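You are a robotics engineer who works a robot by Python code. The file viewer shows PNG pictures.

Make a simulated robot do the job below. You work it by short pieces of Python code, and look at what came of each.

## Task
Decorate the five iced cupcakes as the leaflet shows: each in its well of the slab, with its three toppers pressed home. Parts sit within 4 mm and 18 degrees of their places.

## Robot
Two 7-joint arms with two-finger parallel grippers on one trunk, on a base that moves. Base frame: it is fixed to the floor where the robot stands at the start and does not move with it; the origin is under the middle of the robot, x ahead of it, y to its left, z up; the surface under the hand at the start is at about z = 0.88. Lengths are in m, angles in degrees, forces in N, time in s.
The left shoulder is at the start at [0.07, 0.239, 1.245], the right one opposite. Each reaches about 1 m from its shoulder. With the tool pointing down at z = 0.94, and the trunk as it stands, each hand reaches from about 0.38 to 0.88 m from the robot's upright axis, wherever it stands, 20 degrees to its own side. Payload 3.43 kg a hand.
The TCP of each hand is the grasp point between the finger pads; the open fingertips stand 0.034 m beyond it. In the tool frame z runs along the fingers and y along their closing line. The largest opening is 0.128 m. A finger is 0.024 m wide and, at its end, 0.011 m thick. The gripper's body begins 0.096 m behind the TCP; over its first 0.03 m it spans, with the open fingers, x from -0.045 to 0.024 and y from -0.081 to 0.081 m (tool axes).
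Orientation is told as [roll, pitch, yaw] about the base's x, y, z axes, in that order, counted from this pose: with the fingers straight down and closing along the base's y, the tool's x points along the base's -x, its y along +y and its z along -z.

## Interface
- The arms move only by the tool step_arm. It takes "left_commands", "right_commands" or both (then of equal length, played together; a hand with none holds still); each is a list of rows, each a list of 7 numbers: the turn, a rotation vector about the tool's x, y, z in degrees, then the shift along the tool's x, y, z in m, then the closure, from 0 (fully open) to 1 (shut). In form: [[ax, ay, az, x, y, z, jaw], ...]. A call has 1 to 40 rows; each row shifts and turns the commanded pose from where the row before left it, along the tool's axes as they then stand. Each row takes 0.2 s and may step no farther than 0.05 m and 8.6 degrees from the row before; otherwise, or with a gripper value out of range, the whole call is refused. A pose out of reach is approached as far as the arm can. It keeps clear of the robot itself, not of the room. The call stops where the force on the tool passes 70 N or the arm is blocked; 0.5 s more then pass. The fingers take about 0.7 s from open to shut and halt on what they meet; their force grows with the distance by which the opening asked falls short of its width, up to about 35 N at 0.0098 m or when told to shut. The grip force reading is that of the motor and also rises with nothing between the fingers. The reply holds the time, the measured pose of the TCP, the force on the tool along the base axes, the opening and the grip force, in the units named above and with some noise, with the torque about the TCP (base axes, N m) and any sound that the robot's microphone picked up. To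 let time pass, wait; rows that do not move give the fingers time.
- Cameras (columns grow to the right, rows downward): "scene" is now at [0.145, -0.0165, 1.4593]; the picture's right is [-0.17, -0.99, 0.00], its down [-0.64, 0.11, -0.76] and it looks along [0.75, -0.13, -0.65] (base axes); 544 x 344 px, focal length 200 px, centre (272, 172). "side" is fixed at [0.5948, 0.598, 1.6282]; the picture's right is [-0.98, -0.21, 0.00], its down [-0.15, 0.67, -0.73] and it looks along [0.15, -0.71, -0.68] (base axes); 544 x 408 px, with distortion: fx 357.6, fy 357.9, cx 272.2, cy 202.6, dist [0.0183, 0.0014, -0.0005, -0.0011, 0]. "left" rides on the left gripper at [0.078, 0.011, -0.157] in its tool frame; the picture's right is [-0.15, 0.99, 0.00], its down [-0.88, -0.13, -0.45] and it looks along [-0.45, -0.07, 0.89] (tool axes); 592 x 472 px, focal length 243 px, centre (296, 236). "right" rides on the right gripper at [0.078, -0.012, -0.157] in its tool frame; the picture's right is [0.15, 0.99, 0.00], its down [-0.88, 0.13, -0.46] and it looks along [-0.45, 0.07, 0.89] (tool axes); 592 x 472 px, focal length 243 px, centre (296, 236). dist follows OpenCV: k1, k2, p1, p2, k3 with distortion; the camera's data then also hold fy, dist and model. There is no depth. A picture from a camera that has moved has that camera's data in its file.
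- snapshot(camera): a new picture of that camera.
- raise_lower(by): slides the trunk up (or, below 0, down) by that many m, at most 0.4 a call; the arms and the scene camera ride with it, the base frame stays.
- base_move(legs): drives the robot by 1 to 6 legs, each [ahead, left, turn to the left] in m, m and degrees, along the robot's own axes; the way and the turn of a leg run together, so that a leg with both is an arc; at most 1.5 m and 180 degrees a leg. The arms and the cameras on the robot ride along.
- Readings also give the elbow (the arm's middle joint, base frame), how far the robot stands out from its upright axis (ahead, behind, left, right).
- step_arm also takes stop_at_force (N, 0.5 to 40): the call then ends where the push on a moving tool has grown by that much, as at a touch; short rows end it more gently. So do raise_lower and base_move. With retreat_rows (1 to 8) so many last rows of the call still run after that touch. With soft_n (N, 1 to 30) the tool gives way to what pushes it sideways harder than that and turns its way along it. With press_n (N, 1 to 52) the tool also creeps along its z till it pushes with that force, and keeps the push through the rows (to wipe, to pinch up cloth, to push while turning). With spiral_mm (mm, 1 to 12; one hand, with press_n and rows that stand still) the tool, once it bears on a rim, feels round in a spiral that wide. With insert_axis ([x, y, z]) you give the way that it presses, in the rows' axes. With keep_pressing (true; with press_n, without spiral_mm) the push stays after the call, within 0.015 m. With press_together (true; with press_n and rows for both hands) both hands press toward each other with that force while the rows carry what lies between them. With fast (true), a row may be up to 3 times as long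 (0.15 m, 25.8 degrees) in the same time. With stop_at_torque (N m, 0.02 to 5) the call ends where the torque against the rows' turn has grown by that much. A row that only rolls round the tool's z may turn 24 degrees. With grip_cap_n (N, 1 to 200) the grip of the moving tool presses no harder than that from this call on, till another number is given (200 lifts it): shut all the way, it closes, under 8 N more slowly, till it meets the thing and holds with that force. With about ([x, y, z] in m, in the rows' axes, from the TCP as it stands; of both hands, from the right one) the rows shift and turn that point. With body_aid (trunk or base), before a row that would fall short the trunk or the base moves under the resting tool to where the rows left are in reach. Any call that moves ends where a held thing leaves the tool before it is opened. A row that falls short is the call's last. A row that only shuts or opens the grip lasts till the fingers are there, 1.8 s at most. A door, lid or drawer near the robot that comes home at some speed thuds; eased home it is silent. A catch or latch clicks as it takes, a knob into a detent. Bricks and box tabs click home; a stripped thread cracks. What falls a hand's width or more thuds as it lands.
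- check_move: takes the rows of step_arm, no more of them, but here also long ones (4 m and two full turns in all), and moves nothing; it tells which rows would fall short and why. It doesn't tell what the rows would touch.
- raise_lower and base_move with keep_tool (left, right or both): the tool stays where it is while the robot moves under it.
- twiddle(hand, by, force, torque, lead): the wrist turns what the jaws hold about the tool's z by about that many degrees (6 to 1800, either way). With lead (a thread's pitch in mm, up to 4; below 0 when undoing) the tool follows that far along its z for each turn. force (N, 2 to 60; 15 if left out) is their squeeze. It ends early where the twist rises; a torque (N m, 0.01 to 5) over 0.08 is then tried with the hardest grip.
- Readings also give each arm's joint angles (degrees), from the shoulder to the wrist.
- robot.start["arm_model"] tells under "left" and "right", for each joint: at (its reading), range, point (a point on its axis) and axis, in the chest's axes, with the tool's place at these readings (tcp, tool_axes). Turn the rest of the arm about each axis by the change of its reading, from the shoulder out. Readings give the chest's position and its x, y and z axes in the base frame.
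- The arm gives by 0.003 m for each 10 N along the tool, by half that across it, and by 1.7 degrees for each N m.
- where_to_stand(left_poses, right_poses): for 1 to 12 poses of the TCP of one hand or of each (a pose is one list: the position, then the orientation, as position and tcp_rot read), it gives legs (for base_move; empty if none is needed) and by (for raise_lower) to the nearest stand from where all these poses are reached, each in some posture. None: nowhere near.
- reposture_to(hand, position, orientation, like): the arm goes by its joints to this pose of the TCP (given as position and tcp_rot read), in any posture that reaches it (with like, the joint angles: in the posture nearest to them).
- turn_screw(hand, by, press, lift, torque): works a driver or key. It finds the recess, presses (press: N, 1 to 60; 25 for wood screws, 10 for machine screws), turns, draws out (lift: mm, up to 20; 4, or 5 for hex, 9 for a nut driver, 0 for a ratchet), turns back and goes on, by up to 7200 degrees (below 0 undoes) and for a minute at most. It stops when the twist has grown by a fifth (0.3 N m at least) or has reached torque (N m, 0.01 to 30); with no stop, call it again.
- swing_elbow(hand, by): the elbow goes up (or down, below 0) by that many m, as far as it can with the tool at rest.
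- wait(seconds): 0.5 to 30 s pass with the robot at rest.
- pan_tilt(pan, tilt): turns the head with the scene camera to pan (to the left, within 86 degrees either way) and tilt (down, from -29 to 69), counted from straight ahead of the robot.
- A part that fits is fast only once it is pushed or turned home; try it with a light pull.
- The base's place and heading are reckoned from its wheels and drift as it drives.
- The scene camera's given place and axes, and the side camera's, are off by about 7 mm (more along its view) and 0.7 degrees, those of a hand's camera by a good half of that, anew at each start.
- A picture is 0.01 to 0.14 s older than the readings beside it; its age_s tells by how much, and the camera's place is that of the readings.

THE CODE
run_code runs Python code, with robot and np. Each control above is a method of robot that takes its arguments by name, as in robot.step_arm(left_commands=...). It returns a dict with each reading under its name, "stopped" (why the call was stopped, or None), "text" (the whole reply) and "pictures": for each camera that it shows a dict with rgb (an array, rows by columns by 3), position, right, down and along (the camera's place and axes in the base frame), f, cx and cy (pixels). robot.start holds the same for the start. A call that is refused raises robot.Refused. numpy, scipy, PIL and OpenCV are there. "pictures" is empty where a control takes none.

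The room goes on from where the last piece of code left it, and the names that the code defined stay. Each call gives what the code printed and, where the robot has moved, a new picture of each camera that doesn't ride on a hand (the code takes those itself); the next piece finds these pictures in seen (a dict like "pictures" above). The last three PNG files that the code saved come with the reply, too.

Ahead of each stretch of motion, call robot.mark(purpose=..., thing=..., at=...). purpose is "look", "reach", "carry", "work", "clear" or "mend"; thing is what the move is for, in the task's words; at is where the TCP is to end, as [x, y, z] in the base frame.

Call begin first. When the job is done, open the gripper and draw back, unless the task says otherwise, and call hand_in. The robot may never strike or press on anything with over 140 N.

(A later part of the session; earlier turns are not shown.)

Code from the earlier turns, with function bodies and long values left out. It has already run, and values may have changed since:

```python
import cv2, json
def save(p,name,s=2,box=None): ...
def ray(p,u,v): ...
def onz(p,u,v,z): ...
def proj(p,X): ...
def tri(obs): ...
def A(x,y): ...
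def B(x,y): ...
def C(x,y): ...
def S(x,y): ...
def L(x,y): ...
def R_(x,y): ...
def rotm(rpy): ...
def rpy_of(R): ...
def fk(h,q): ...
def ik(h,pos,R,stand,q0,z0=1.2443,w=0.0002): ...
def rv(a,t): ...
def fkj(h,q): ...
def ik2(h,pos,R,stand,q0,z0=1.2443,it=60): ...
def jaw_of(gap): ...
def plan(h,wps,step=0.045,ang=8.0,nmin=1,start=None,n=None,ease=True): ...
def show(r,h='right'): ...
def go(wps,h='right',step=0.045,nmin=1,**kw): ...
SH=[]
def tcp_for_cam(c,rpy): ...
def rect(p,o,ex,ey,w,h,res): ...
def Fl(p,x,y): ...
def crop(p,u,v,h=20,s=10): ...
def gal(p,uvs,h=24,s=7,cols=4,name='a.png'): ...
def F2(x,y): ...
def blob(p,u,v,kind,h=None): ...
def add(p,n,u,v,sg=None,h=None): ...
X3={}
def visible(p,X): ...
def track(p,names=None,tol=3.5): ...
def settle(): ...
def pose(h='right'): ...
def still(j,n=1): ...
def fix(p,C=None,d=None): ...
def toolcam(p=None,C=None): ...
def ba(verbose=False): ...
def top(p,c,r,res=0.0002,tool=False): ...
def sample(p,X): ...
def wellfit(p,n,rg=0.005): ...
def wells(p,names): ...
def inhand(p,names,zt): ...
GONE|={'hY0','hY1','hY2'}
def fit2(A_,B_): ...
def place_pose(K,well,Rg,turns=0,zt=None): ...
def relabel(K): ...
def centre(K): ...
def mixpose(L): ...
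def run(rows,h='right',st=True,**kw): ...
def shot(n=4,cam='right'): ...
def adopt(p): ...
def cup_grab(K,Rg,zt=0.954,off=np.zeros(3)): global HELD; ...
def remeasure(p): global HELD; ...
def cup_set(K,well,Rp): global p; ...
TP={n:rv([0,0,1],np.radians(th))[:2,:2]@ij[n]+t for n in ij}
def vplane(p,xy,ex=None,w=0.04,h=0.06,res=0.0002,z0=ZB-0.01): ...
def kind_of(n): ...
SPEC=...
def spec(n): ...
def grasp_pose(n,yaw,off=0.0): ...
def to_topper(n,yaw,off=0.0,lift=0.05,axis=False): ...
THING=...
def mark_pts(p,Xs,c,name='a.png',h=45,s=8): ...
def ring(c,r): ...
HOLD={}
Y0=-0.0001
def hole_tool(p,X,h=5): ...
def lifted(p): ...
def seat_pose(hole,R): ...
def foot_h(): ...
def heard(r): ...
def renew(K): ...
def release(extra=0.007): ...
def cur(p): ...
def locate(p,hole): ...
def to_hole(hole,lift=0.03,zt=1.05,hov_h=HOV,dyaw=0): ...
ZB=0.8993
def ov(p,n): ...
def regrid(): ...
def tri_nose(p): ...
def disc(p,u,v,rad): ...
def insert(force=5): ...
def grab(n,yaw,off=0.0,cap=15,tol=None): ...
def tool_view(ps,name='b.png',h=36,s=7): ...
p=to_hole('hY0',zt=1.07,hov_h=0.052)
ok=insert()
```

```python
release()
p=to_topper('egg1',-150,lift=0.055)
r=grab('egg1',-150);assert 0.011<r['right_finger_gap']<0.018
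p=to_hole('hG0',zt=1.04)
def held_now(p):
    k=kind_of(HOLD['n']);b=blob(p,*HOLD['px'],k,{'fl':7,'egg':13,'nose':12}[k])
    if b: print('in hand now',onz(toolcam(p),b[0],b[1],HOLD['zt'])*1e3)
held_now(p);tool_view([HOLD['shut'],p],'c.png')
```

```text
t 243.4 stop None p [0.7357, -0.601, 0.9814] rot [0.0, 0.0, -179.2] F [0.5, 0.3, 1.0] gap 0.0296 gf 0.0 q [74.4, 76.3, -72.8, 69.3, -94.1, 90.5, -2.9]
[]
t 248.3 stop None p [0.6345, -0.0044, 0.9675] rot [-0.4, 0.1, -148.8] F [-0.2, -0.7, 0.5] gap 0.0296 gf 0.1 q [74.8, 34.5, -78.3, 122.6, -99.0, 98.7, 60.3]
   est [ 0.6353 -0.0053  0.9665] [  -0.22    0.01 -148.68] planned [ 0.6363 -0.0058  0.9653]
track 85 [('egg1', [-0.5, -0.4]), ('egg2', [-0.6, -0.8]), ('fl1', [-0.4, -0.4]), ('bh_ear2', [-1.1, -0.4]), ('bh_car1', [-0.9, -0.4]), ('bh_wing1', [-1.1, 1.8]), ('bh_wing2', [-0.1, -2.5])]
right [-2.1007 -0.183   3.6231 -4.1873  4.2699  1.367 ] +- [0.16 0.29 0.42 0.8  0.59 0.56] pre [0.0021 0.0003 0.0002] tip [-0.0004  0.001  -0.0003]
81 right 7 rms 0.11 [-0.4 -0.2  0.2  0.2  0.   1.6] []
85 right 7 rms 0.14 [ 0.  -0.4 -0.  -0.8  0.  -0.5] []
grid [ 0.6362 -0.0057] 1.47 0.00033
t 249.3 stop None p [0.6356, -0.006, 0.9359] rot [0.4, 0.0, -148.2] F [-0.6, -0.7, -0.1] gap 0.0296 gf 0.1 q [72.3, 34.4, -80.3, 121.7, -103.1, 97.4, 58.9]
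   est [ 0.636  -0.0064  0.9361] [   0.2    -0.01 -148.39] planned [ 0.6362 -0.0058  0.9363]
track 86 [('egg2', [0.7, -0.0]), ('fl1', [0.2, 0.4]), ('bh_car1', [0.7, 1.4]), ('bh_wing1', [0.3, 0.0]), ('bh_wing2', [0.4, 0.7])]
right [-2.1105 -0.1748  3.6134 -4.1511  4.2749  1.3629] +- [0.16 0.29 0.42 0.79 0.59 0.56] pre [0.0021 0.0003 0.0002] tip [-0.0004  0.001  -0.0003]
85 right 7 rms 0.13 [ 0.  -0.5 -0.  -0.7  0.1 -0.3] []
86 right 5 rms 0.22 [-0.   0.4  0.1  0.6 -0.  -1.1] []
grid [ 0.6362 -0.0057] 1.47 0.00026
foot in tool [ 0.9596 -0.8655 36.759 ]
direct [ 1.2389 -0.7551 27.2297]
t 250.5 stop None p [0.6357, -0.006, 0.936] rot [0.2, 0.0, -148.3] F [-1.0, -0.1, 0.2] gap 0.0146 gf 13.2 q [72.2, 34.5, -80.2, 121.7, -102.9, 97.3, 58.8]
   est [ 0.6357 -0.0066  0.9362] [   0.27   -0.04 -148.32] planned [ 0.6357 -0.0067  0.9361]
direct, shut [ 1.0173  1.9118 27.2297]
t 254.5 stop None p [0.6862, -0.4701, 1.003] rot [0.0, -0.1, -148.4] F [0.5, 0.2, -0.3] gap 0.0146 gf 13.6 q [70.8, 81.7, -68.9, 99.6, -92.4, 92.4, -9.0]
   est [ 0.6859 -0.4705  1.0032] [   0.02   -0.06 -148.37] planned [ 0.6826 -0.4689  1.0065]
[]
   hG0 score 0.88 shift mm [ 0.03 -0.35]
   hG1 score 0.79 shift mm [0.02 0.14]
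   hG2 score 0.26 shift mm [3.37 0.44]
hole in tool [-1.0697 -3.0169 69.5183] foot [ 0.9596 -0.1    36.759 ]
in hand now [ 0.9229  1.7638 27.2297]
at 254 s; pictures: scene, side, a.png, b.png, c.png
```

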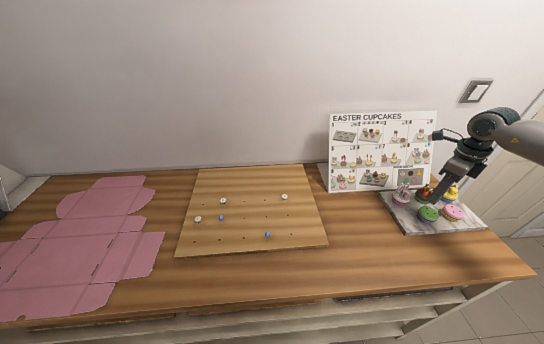

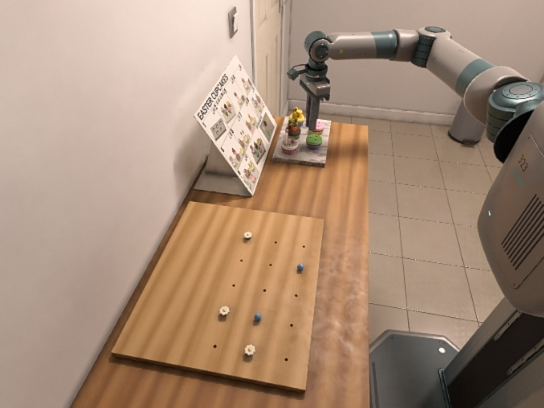

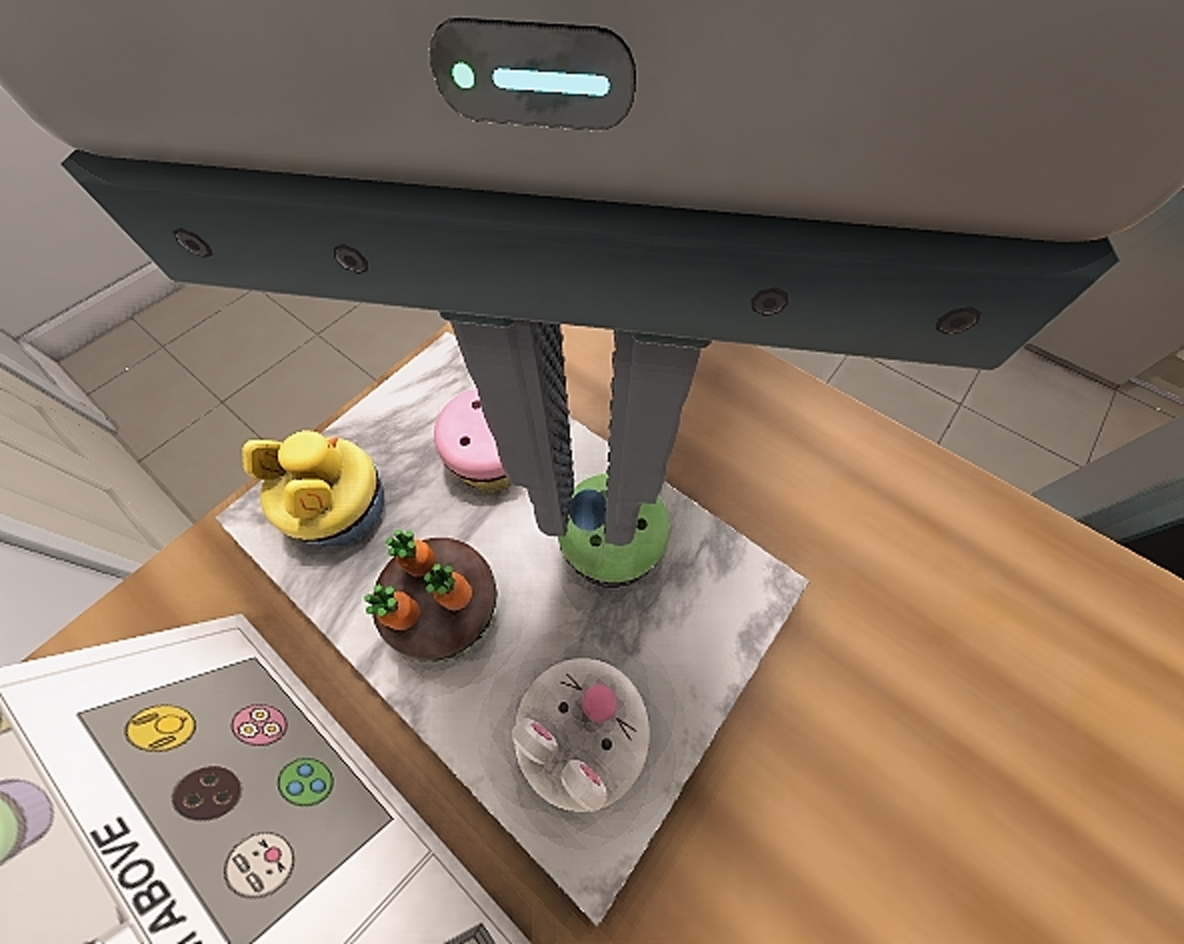

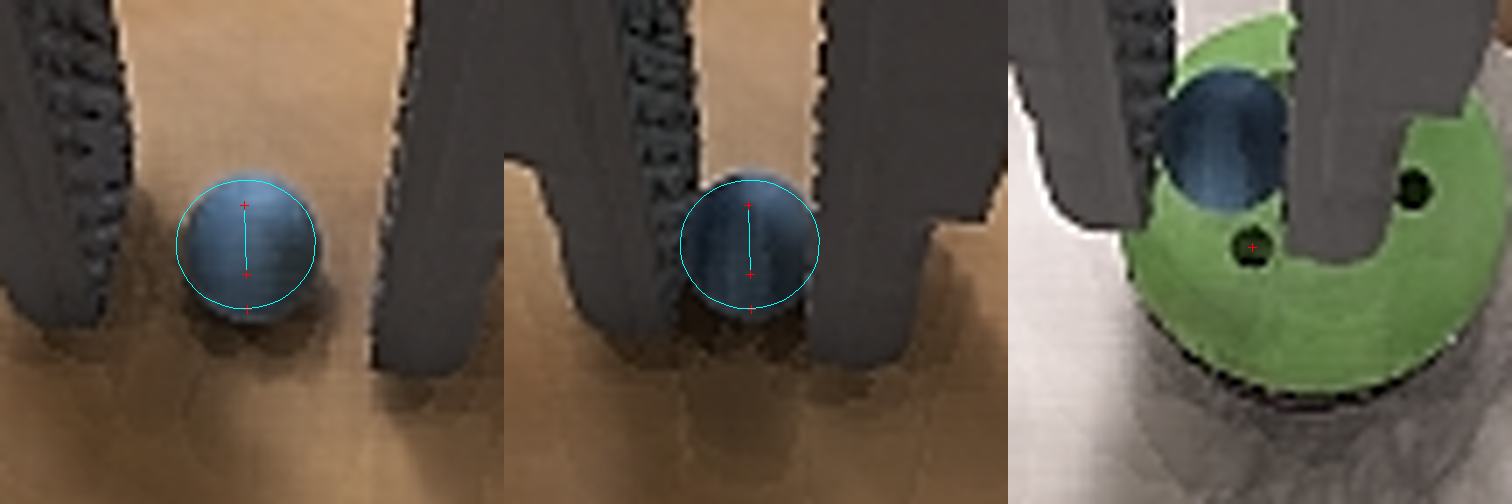

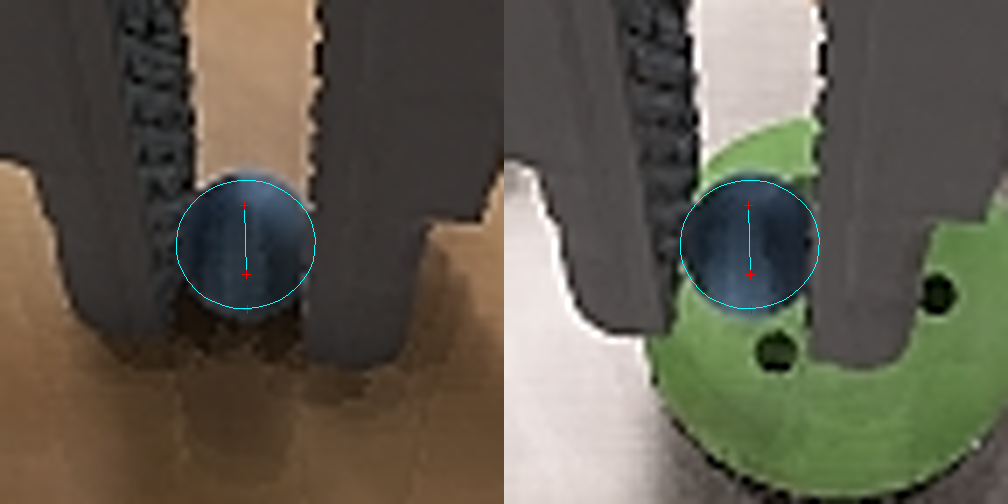

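```python
HOLD['foot'][0]=0.0011
ok=insert();print(ok);assert ok
release()
p=to_topper('egg2',-150,off=0.002,lift=0.05)
r=grab('egg2',-150,off=0.002);assert 0.011<r['right_finger_gap']<0.018
p=to_hole('hG2',zt=1.04,hov_h=0.04);held_now(p)
```

```text
t 257.2 stop stopped in row 10 (right hand): the force on the tool changed by as much as was asked; the commanded pose now lies on the row's line, as far along as the tool got p [0.682, -0.467, 0.9714] rot [0.1, -0.1, -148.8] F [-0.3, -0.2, 1.5] gap 0.0146 gf 14.0 q [67.5, 81.8, -70.2, 100.2, -93.6, 88.0, -7.9]
   est [ 0.6821 -0.4675  0.9714] [   0.06   -0.16 -148.8 ] planned [ 0.6825 -0.4692  0.9655]
foot height 0.9 ['heard: snap']
True
t 257.8 stop None p [0.6828, -0.4671, 0.9696] rot [0.1, -0.1, -148.8] F [-0.3, 0.8, 1.4] gap 0.0226 gf 0.0 q [67.4, 81.8, -70.2, 100.2, -93.7, 87.8, -7.9]
[]
t 262.2 stop None p [0.632, 0.0689, 0.9686] rot [-0.2, 0.1, -148.5] F [0.5, -0.4, -0.5] gap 0.0291 gf 0.1 q [78.6, 24.5, -83.4, 117.3, -98.7, 96.0, 65.7]
   est [0.6321 0.0682 0.9666] [  -0.13    0.04 -148.51] planned [0.6326 0.0682 0.9653]
track 90 [('egg2', [0.6, -0.2]), ('fl1', [0.7, 0.3]), ('bh_ear2', [1.0, 0.2]), ('bh_car1', [0.8, 0.2]), ('bh_car2', [0.8, 0.5]), ('bh_wing1', [0.6, -0.0]), ('bh_wing2', [1.0, 0.3]), ('bh_head', [-0.1, 0.8])]
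right [-2.1197 -0.1677  3.6138 -4.1474  4.268   1.3251] +- [0.16 0.29 0.42 0.78 0.59 0.56] pre [0.0021 0.0003 0.0002] tip [-0.0004  0.001  -0.0003]
86 right 5 rms 0.2 [ 0.   0.3  0.1  0.6 -0.  -1.3] []
90 right 7 rms 0.11 [-0.2  0.4  0.1  0.8  0.4  0.2] []
grid [ 0.6362 -0.0057] 1.48 0.00023
t 263.4 stop None p [0.6329, 0.0677, 0.9355] rot [0.0, 0.3, -148.5] F [-0.5, -0.5, -0.3] gap 0.0291 gf 0.1 q [75.9, 24.7, -85.4, 116.7, -102.7, 94.3, 64.8]
   est [0.6324 0.0673 0.9359] [   0.02    0.15 -148.52] planned [0.6326 0.0681 0.9363]
track 91 [('fl1', [-0.8, 0.9]), ('bh_ear2', [0.3, 0.8]), ('bh_car1', [0.1, 0.6]), ('bh_car2', [-0.0, 1.1]), ('bh_wing1', [-0.5, 0.3]), ('bh_wing2', [-0.2, 0.3]), ('bh_head', [-1.7, 2.0])]
right [-2.1221 -0.1764  3.5978 -4.141   4.265   1.3141] +- [0.16 0.29 0.42 0.77 0.58 0.55] pre [0.0021 0.0003 0.0002] tip [-0.0004  0.001  -0.0003]
90 right 8 rms 0.11 [-0.3  0.4  0.1  0.9  0.5  0.1] []
91 right 7 rms 0.09 [ 0.3  0.2  0.2 -0.1 -0.7  0.2] []
grid [ 0.6362 -0.0057] 1.48 0.00024
foot in tool [ 2.6069 -1.2982 36.3668]
direct [ 3.0014 -1.1124 27.0664]
t 264.6 stop None p [0.6328, 0.068, 0.9358] rot [0.1, 0.1, -148.5] F [0.6, 0.1, 0.0] gap 0.015 gf 13.2 q [75.9, 24.6, -85.4, 116.5, -102.4, 94.5, 64.8]
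   est [0.6325 0.0668 0.9358] [   0.09    0.19 -148.47] planned [0.6325 0.0667 0.9357]
direct, shut [ 3.5478 -0.2969 27.0664]
t 269.1 stop None p [0.6599, -0.4808, 1.0122] rot [0.4, 0.0, -148.8] F [0.8, 0.5, 0.8] gap 0.015 gf 13.0 q [76.0, 85.9, -74.5, 103.1, -91.0, 91.5, -8.6]
   est [ 0.6603 -0.4816  1.0109] [   0.18   -0.   -148.82] planned [ 0.6606 -0.4821  1.0101]
[]
   hG1 score 0.92 shift mm [0.41 0.56]
   hG2 score 0.85 shift mm [1.13 0.56]
hole in tool [ 3.6331  0.1898 77.1793] foot [ 2.6069 -0.1    36.3668]
in hand now [ 2.7757 -0.0134 27.0664]
at 269 s; pictures: scene, side, c.png, a.png, b.png
```

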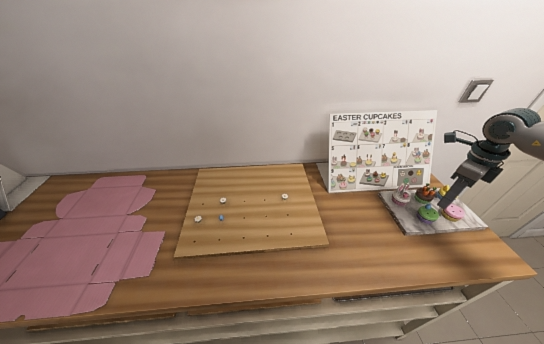

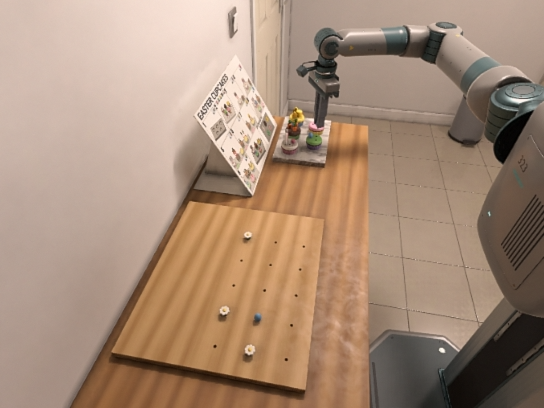

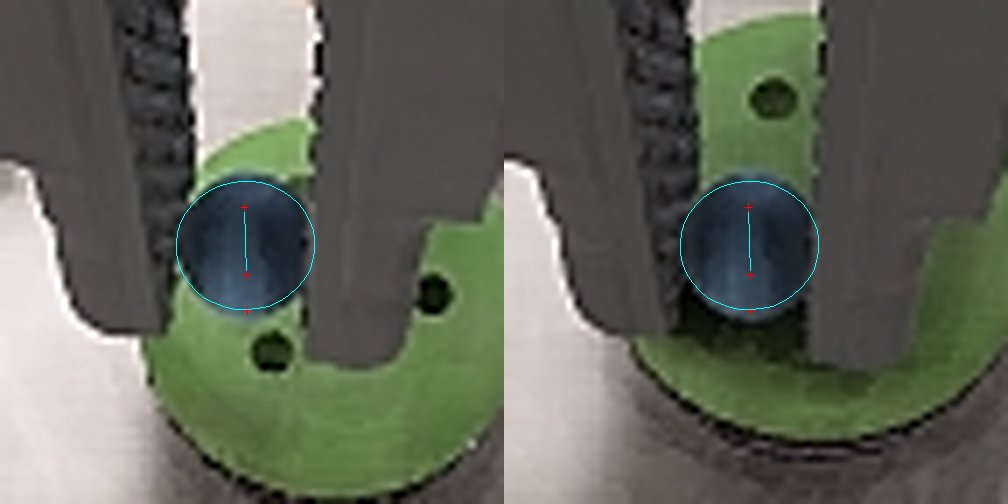

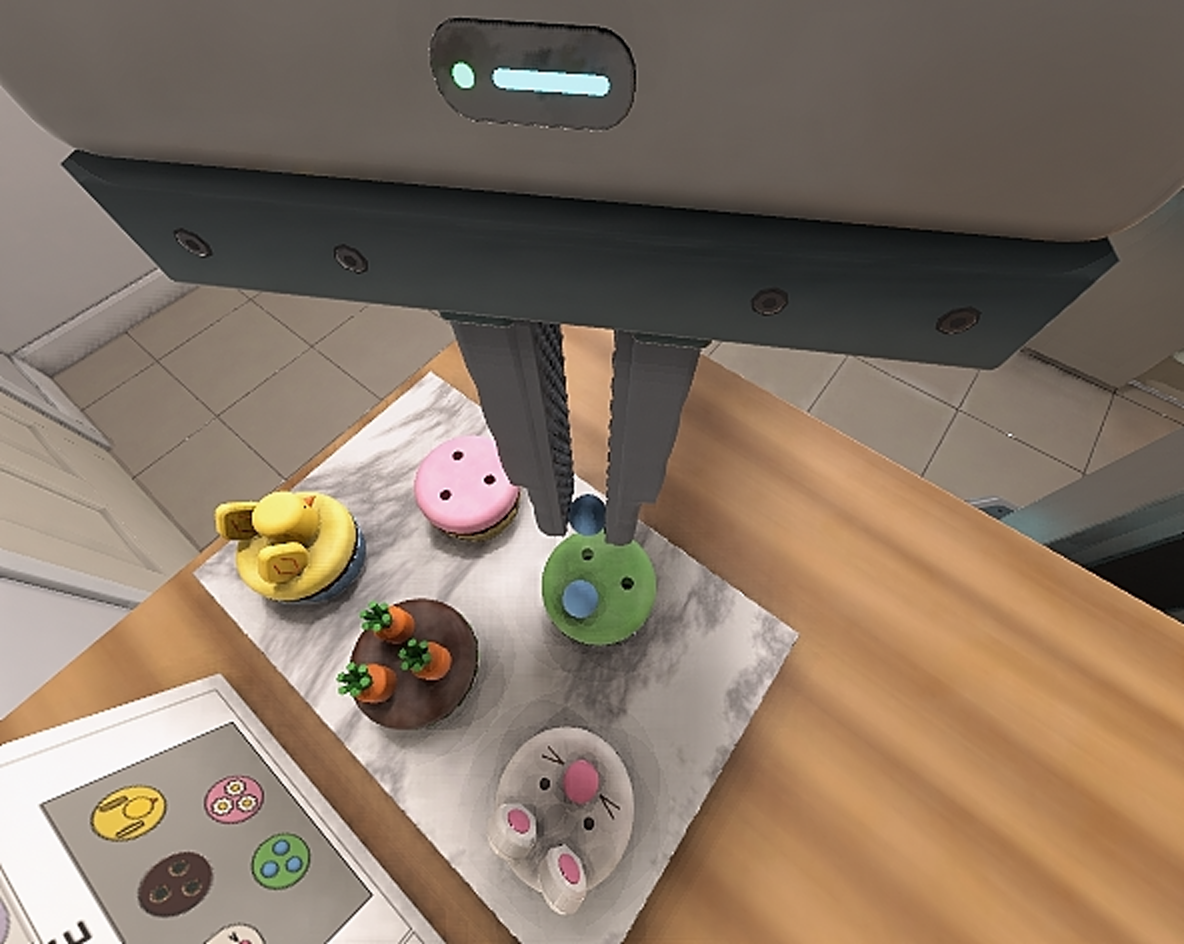

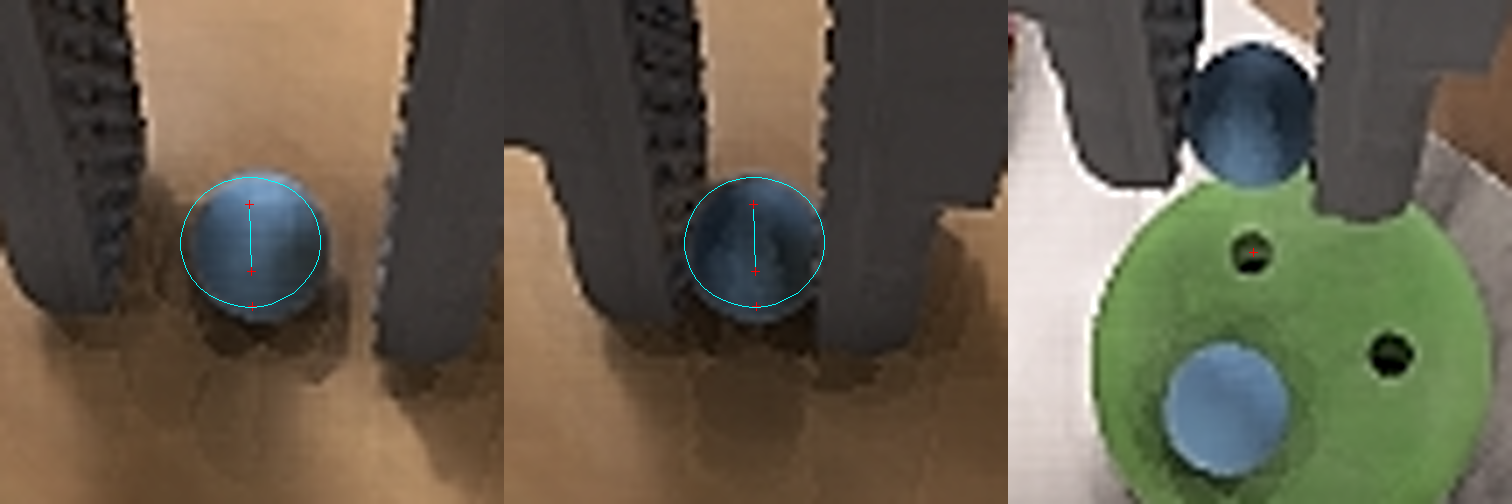

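```python
HOLD['foot'][0]=0.0029;HOLD['foot'][1]=-0.0003
ok=insert();print(ok);assert ok
release()
p=to_topper('egg3',-60,off=-0.0035,lift=0.05)
r=grab('egg3',-60,off=-0.0035);assert 0.011<r['right_finger_gap']<0.018
p=to_hole('hG1',zt=1.04,hov_h=0.038);held_now(p)
```

```text
t 272.0 stop stopped in row 10 (right hand): the force on the tool changed by as much as was asked; the commanded pose now lies on the row's line, as far along as the tool got p [0.6609, -0.481, 0.9718] rot [-0.1, 0.3, -148.9] F [0.7, -0.5, 0.6] gap 0.015 gf 12.5 q [72.0, 85.6, -76.3, 102.3, -92.2, 85.7, -9.1]
   est [ 0.6602 -0.4809  0.9715] [  -0.15    0.3  -148.96] planned [ 0.6613 -0.4818  0.9651]
foot height 1.5 ['heard: snap']
True
t 272.5 stop None p [0.6613, -0.4802, 0.9696] rot [-0.1, 0.2, -148.9] F [-0.1, 0.6, -0.1] gap 0.023 gf 0.2 q [71.9, 85.6, -76.4, 102.3, -92.2, 85.6, -9.1]
[]
t 278.1 stop None p [0.7038, 0.2232, 0.9615] rot [-0.2, -0.2, -58.8] F [0.5, 0.1, 0.1] gap 0.0287 gf 0.1 q [80.6, 3.3, -84.4, 85.8, -99.9, 94.4, -33.9]
   est [0.7037 0.2236 0.9636] [ -0.1   -0.11 -58.7 ] planned [0.7036 0.2242 0.9653]
track 95 [('egg3', [-0.4, 0.2]), ('fl3', [-0.6, 0.1]), ('bh_ear1', [-0.2, 0.4]), ('bh_ear2', [-0.5, 0.2]), ('bh_nose', [-0.1, 0.2]), ('bh_car1', [-0.3, 0.1]), ('bh_car3', [-0.7, 2.9]), ('bh_egg2', [0.1, -0.0])]
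right [-2.1074 -0.1664  3.5946 -4.1172  4.2397  1.2732] +- [0.15 0.29 0.42 0.76 0.58 0.55] pre [0.0021 0.0003 0.0002] tip [-0.0004  0.001  -0.0003]
91 right 7 rms 0.09 [ 0.3  0.2  0.2 -0.1 -0.7  0.2] []
95 right 7 rms 0.08 [ 0.2  0.2 -0.2  0.3  0.4 -0.4] []
grid [ 0.6362 -0.0058] 1.49 0.00025
t 279.0 stop None p [0.7036, 0.2243, 0.937] rot [0.0, 0.1, -58.4] F [0.1, 0.1, -0.5] gap 0.0287 gf 0.1 q [78.7, 3.3, -85.7, 85.2, -101.6, 92.4, -35.0]
   est [0.7038 0.224  0.9364] [ -0.05   0.06 -58.47] planned [0.7036 0.2241 0.9363]
track 96 [('fl3', [-0.2, 0.3]), ('bh_ear2', [-0.1, 0.1]), ('bh_nose', [0.1, 0.5]), ('bh_car1', [0.0, 0.2]), ('bh_car3', [-0.1, 0.2])]
right [-2.0981 -0.1702  3.5931 -4.1267  4.2095  1.2574] +- [0.15 0.29 0.42 0.76 0.58 0.54] pre [0.0021 0.0003 0.0002] tip [-0.0004  0.001  -0.0003]
95 right 7 rms 0.08 [ 0.2  0.2 -0.2  0.4  0.3 -0.4] []
96 right 5 rms 0.08 [-0.   0.1 -0.1 -0.3  0.4  0.2] []
grid [ 0.6362 -0.0058] 1.49 0.00024
foot in tool [-3.1175 -0.2981 37.1389]
direct [-3.142  -0.097  27.7472]
t 280.2 stop None p [0.7032, 0.2247, 0.9375] rot [-0.4, 0.0, -58.4] F [0.3, -0.1, 0.4] gap 0.0149 gf 13.0 q [78.8, 3.1, -85.7, 85.0, -101.4, 92.6, -35.0]
   est [0.7039 0.2244 0.9368] [ -0.24   0.06 -58.38] planned [0.704  0.2239 0.9364]
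direct, shut [-3.739   0.6821 27.7472]
t 285.7 stop None p [0.6625, -0.4548, 1.0065] rot [0.1, 0.1, -58.4] F [0.1, -0.5, 0.3] gap 0.0149 gf 13.0 q [74.0, 84.1, -73.1, 105.3, -91.3, 91.1, -95.3]
   est [ 0.6621 -0.4544  1.0076] [  0.03   0.05 -58.59] planned [ 0.6609 -0.454   1.0088]
[]
   hG1 score 0.93 shift mm [-1.81  0.49]
hole in tool [-0.8437 -2.2514 73.9099] foot [-3.1175 -0.1    37.1389]
in hand now [-3.0831  2.907  27.7472]
at 286 s; pictures: scene, side, c.png, a.png, b.png
```

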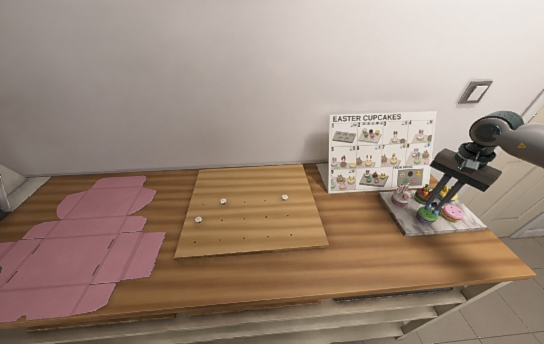

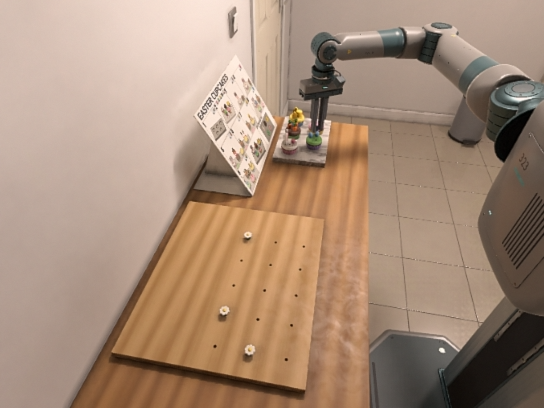

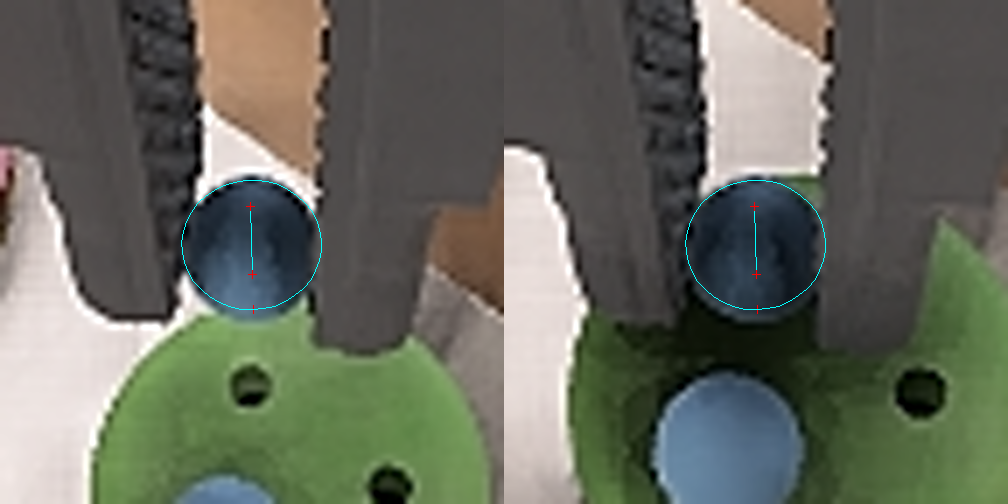

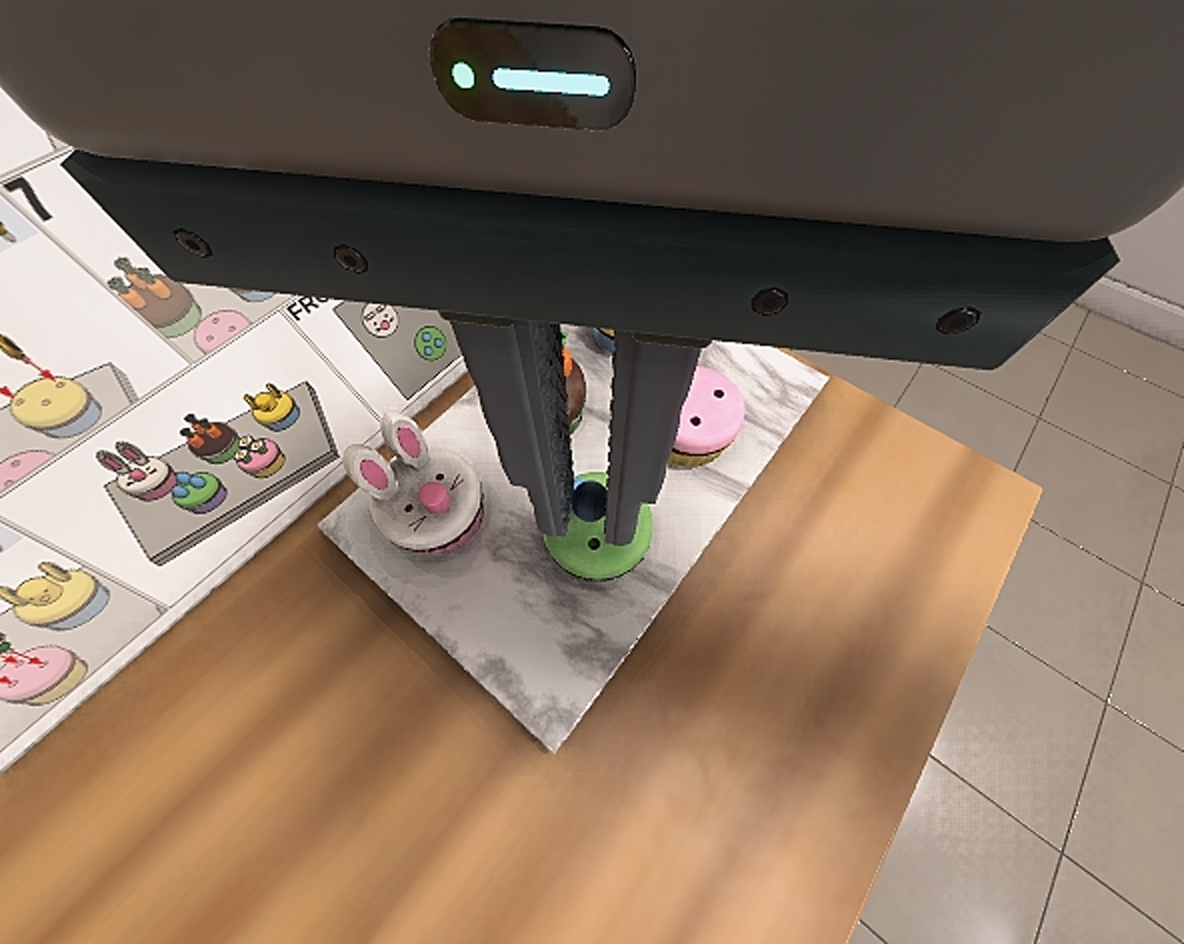

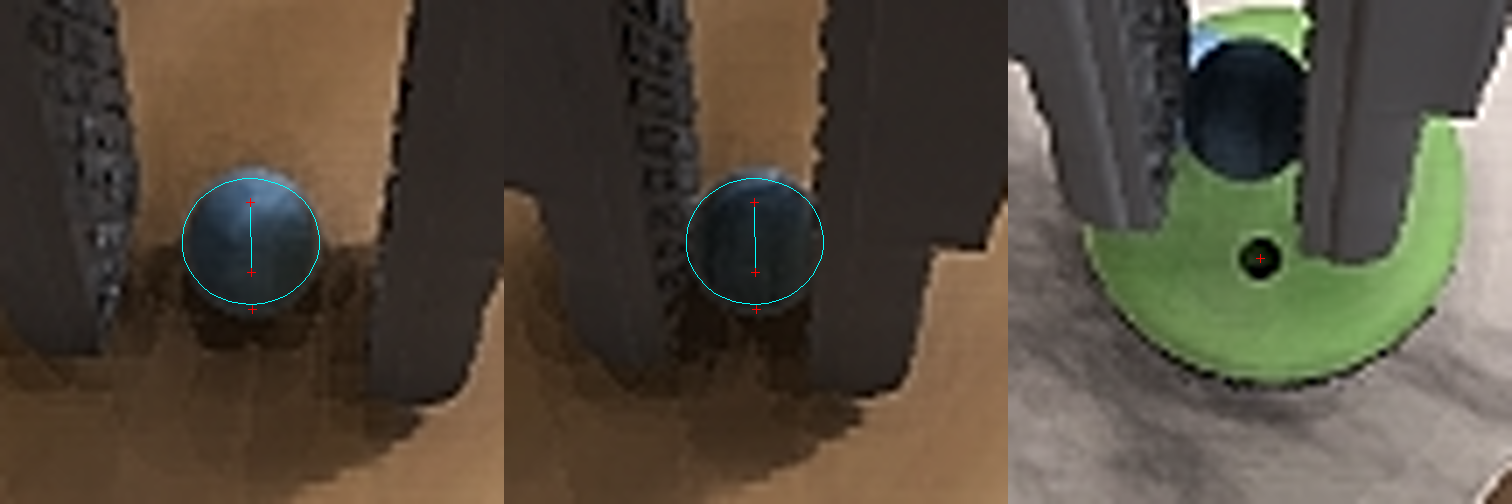

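```python
ok=insert();print(ok)
T=[top(SH[i],np.r_[X3[n][:2],0.9128],0.015,0.0001)[:300,:300] for i,n in ((70,'fl1'),(34,'fl2'),(37,'fl2'),(50,'fl3'),(45,'fl3'))]
save(np.hstack(T),'a.png',1)
for im in T:
    g=im.astype(float);w=(g[...,2]/(g[...,0]+1));yy,xx=np.mgrid[:300,:300];rr_=np.hypot(xx-150,yy-150);az=np.arctan2(-(xx-150),-(yy-150));m=(rr_>80)&(rr_<112)
    c=(w[m]*np.exp(8j*az[m])).sum();print('petal at',np.degrees(np.angle(c))/8)
```

```text
t 288.3 stop stopped in row 9 (right hand): the force on the tool changed by as much as was asked; the commanded pose now lies on the row's line, as far along as the tool got p [0.6586, -0.4518, 0.9719] rot [0.2, 0.0, -58.8] F [1.1, -0.8, 0.9] gap 0.0149 gf 13.4 q [70.3, 84.5, -74.8, 106.0, -93.1, 85.9, -94.4]
   est [ 0.6595 -0.4533  0.9717] [  0.19  -0.04 -58.84] planned [ 0.6591 -0.4535  0.9658]
foot height 0.8 ['heard: snap']
True
petal at 2.117265914849548
petal at 2.0447678952465704
petal at 2.0708870790833465
petal at 1.9563260317163496
petal at 2.459710597937057
at 288 s; pictures: scene, side, c.png, a.png
```

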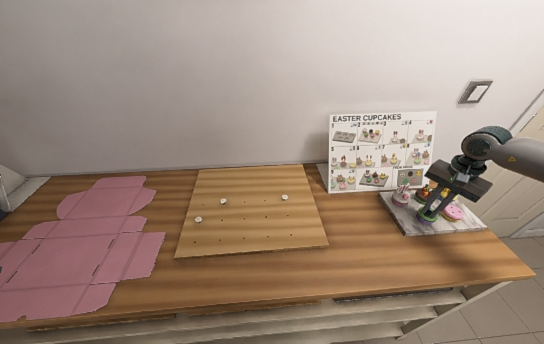

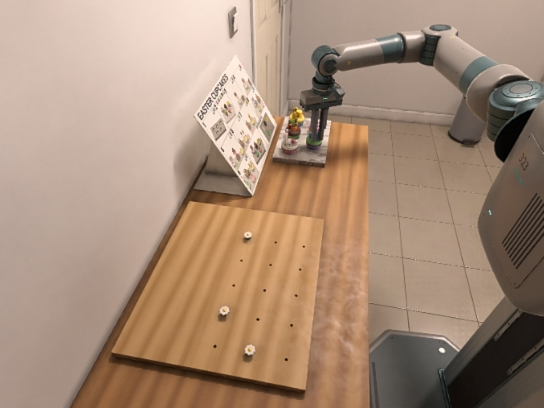

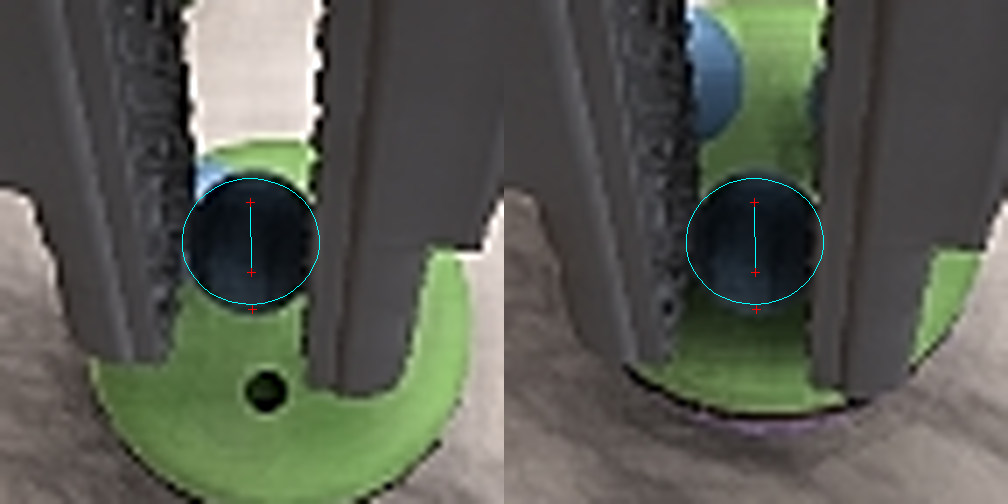

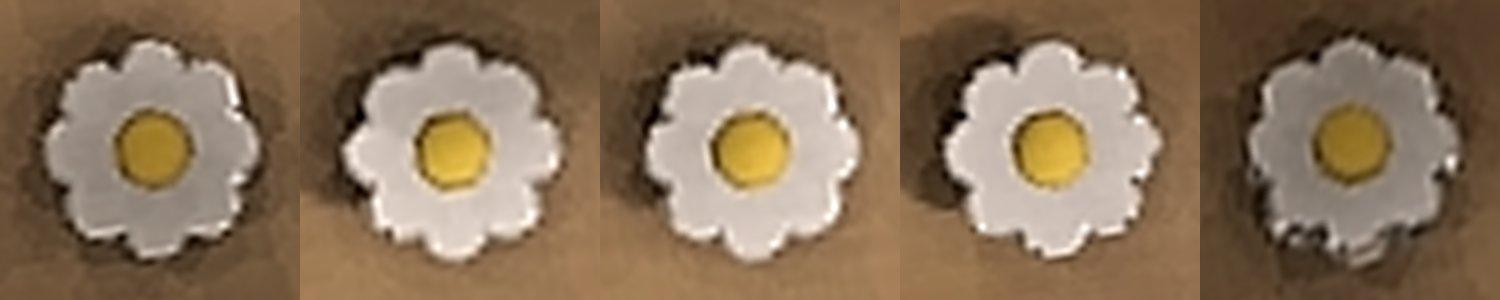

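```python
assert ok
SPEC['fl']=(0.016,0.0215,0.005)
release()
p=to_topper('fl1',-22.5,lift=0.05)
r=grab('fl1',-22.5,cap=12);assert 0.010<r['right_finger_gap']<0.024
p=to_hole('hP0',zt=1.055,hov_h=0.04);held_now(p);tool_view([HOLD['shut'],p],'c.png')
```

```text
t 288.9 stop None p [0.6591, -0.4535, 0.9713] rot [0.1, 0.0, -58.8] F [0.5, 0.0, -0.5] gap 0.0227 gf 0.0 q [70.2, 84.5, -74.8, 106.0, -93.2, 85.8, -94.4]
[]
t 293.2 stop None p [0.7859, -0.0015, 0.961] rot [0.1, -0.3, -21.2] F [0.3, 0.6, -0.6] gap 0.0344 gf 0.0 q [77.4, 29.0, -78.0, 93.8, -101.0, 96.2, -90.4]
   est [ 0.7861 -0.0016  0.9613] [  0.05  -0.14 -21.1 ] planned [ 0.7862 -0.0018  0.9613]
track 100 [('fl1', [-0.3, 0.9]), ('fl2', [-1.4, 1.4]), ('bh_ear1', [-1.0, 0.9]), ('bh_car2', [-1.4, 2.0]), ('bh_wing1', [-0.1, 1.4]), ('bh_wing2', [-0.8, 1.7]), ('bh_head', [0.0, 1.1])]
right [-2.0902 -0.1609  3.5887 -3.9181  4.3017  1.2275] +- [0.15 0.28 0.42 0.75 0.56 0.54] pre [0.0022 0.0003 0.0001] tip [-0.0004  0.001  -0.0003]
96 right 5 rms 0.07 [-0.   0.1 -0.1 -0.3  0.4  0.2] []
100 right 7 rms 0.12 [-0.7  0.4  0.2  1.   1.7  0.4] []
grid [ 0.6363 -0.0058] 1.5 0.0002
t 294.1 stop None p [0.7861, -0.0016, 0.9387] rot [-0.2, 0.3, -21.1] F [0.4, 0.5, -0.3] gap 0.0344 gf 0.0 q [75.8, 28.8, -78.8, 92.5, -102.0, 94.7, -91.4]
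   est [ 0.7865 -0.0022  0.9383] [ -0.12   0.17 -21.09] planned [ 0.7862 -0.0018  0.9383]
track 101 [('bh_ear1', [-1.0, 0.5]), ('bh_car2', [-1.9, 1.1]), ('bh_wing1', [-0.4, 0.9]), ('bh_wing2', [-1.2, 1.1]), ('bh_head', [-0.6, 0.6])]
right [-2.0817 -0.1532  3.5968 -3.7776  4.3537  1.253 ] +- [0.15 0.28 0.42 0.73 0.56 0.53] pre [0.0023 0.0003 0.0001] tip [-0.0004  0.001  -0.0002]
100 right 7 rms 0.1 [-0.7  0.3  0.1  0.9  1.5  0.5] []
101 right 5 rms 0.09 [-0.4  0.4  0.2  1.2  1.3 -0.8] []
grid [ 0.6363 -0.0058] 1.5 0.0002
foot in tool [ 0.0641  0.5134 39.2096]
direct [ 0.0899  0.5119 24.7416]
t 295.5 stop None p [0.786, -0.0026, 0.9388] rot [-0.5, 0.2, -20.9] F [0.6, -0.5, 0.0] gap 0.0197 gf 8.8 q [75.8, 28.7, -79.0, 92.6, -102.2, 94.8, -91.4]
   est [ 0.7865 -0.0021  0.9384] [ -0.33   0.31 -21.04] planned [ 0.7864 -0.0023  0.9385]
direct, shut [-0.6865 -0.3115 24.7416]
t 300.1 stop None p [0.6871, -0.5584, 1.0103] rot [0.2, 0.1, -21.3] F [0.4, -0.7, -0.9] gap 0.0196 gf 9.3 q [71.5, 83.9, -69.5, 87.0, -92.0, 91.8, -150.5]
   est [ 0.6864 -0.5583  1.0115] [  0.05  -0.   -21.43] planned [ 0.6857 -0.558   1.0129]
[]
   hP0 score 0.89 shift mm [-0.04  0.72]
   hP1 score 0.93 shift mm [0.08 0.76]
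   hP2 score 0.88 shift mm [-0.05  0.21]
hole in tool [ 1.1002  0.3823 77.793 ] foot [ 0.0641 -0.1    39.2096]
in hand now [-0.6639 -0.2984 24.7416]
at 300 s; pictures: scene, side, a.png, b.png, c.png
```

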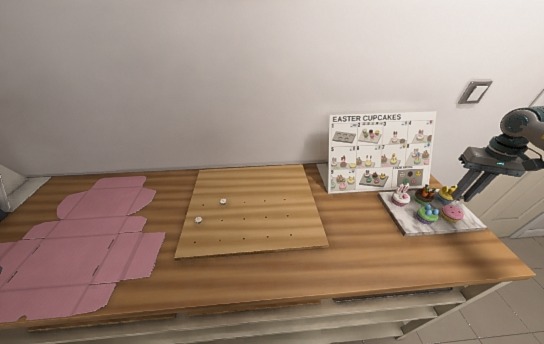

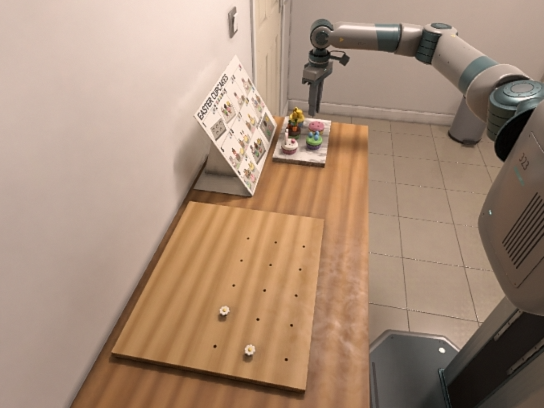

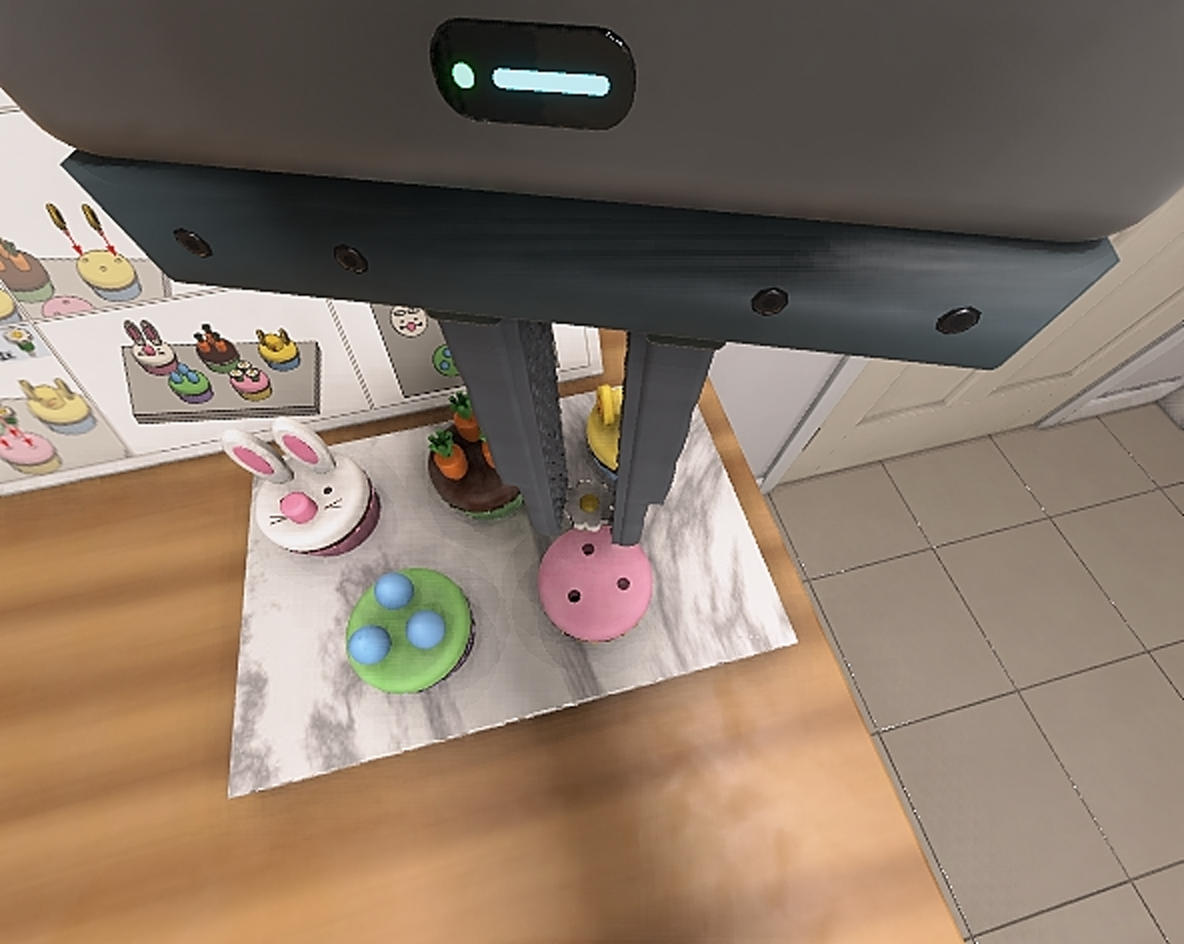

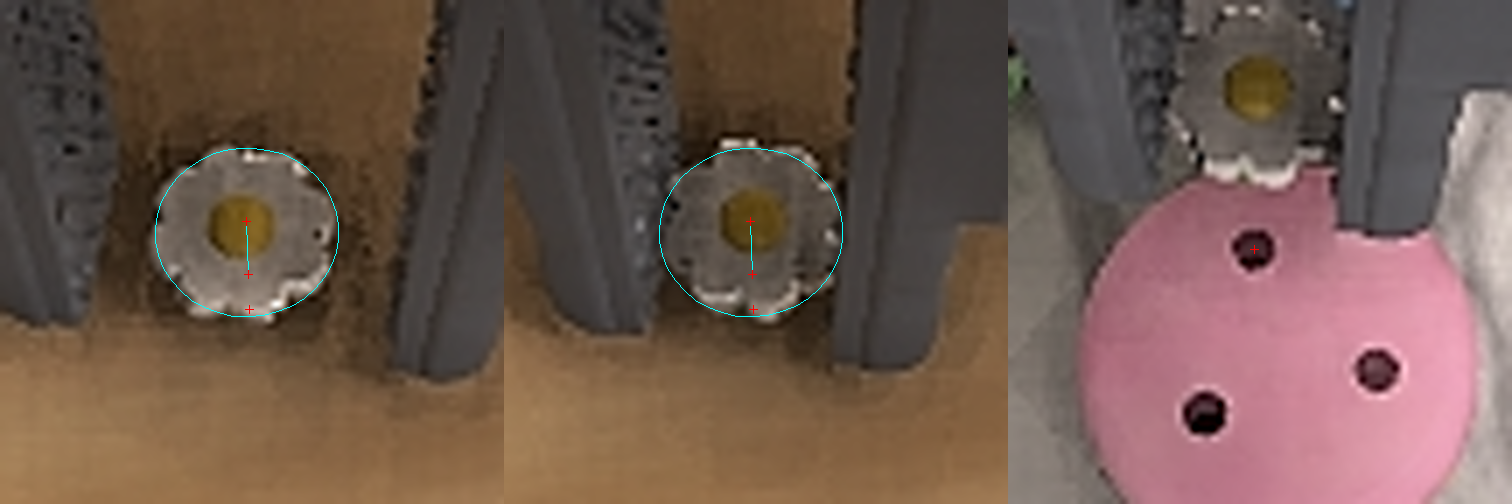

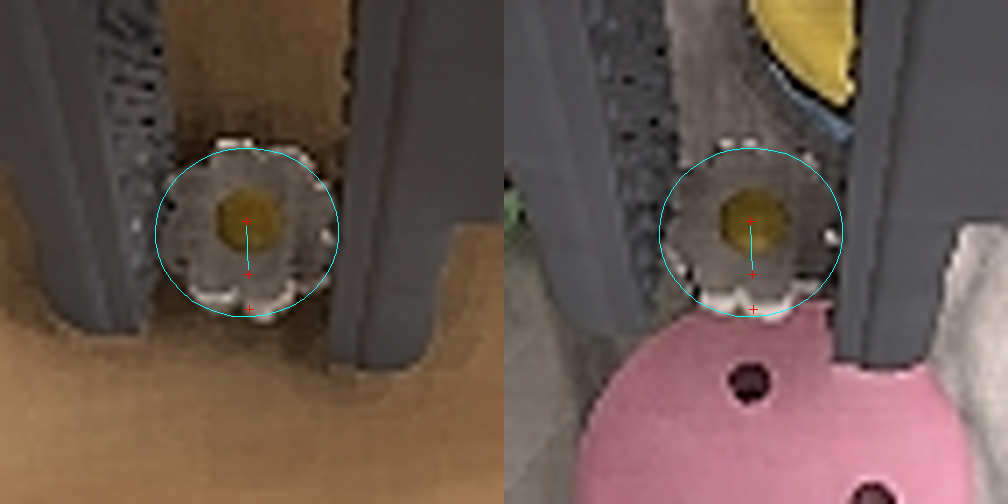

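```python
def petals(p,c,tool=True):
    im=top(p,c,0.015,0.0001,tool=tool)[:300,:300];return im
d=HOLD['d']
ims=[petals(HOLD['pre'],[0.0001,0.0005,0.0262]),petals(HOLD['shut'],[d[0],d[1],0.0262]),petals(p,[d[0],d[1],0.0262])]
ims=[np.clip(i.astype(float)*1.6,0,255).astype(np.uint8) for i in ims]
for im in ims:
    for a in np.radians(np.arange(22.5,360,45)): cv2.line(im,(int(150+90*np.cos(a)),int(150+90*np.sin(a))),(int(150+125*np.cos(a)),int(150+125*np.sin(a))),(255,0,0),1)
save(np.hstack(ims),'a.png',1.5)
```

```text
at 300 s; pictures: a.png
```

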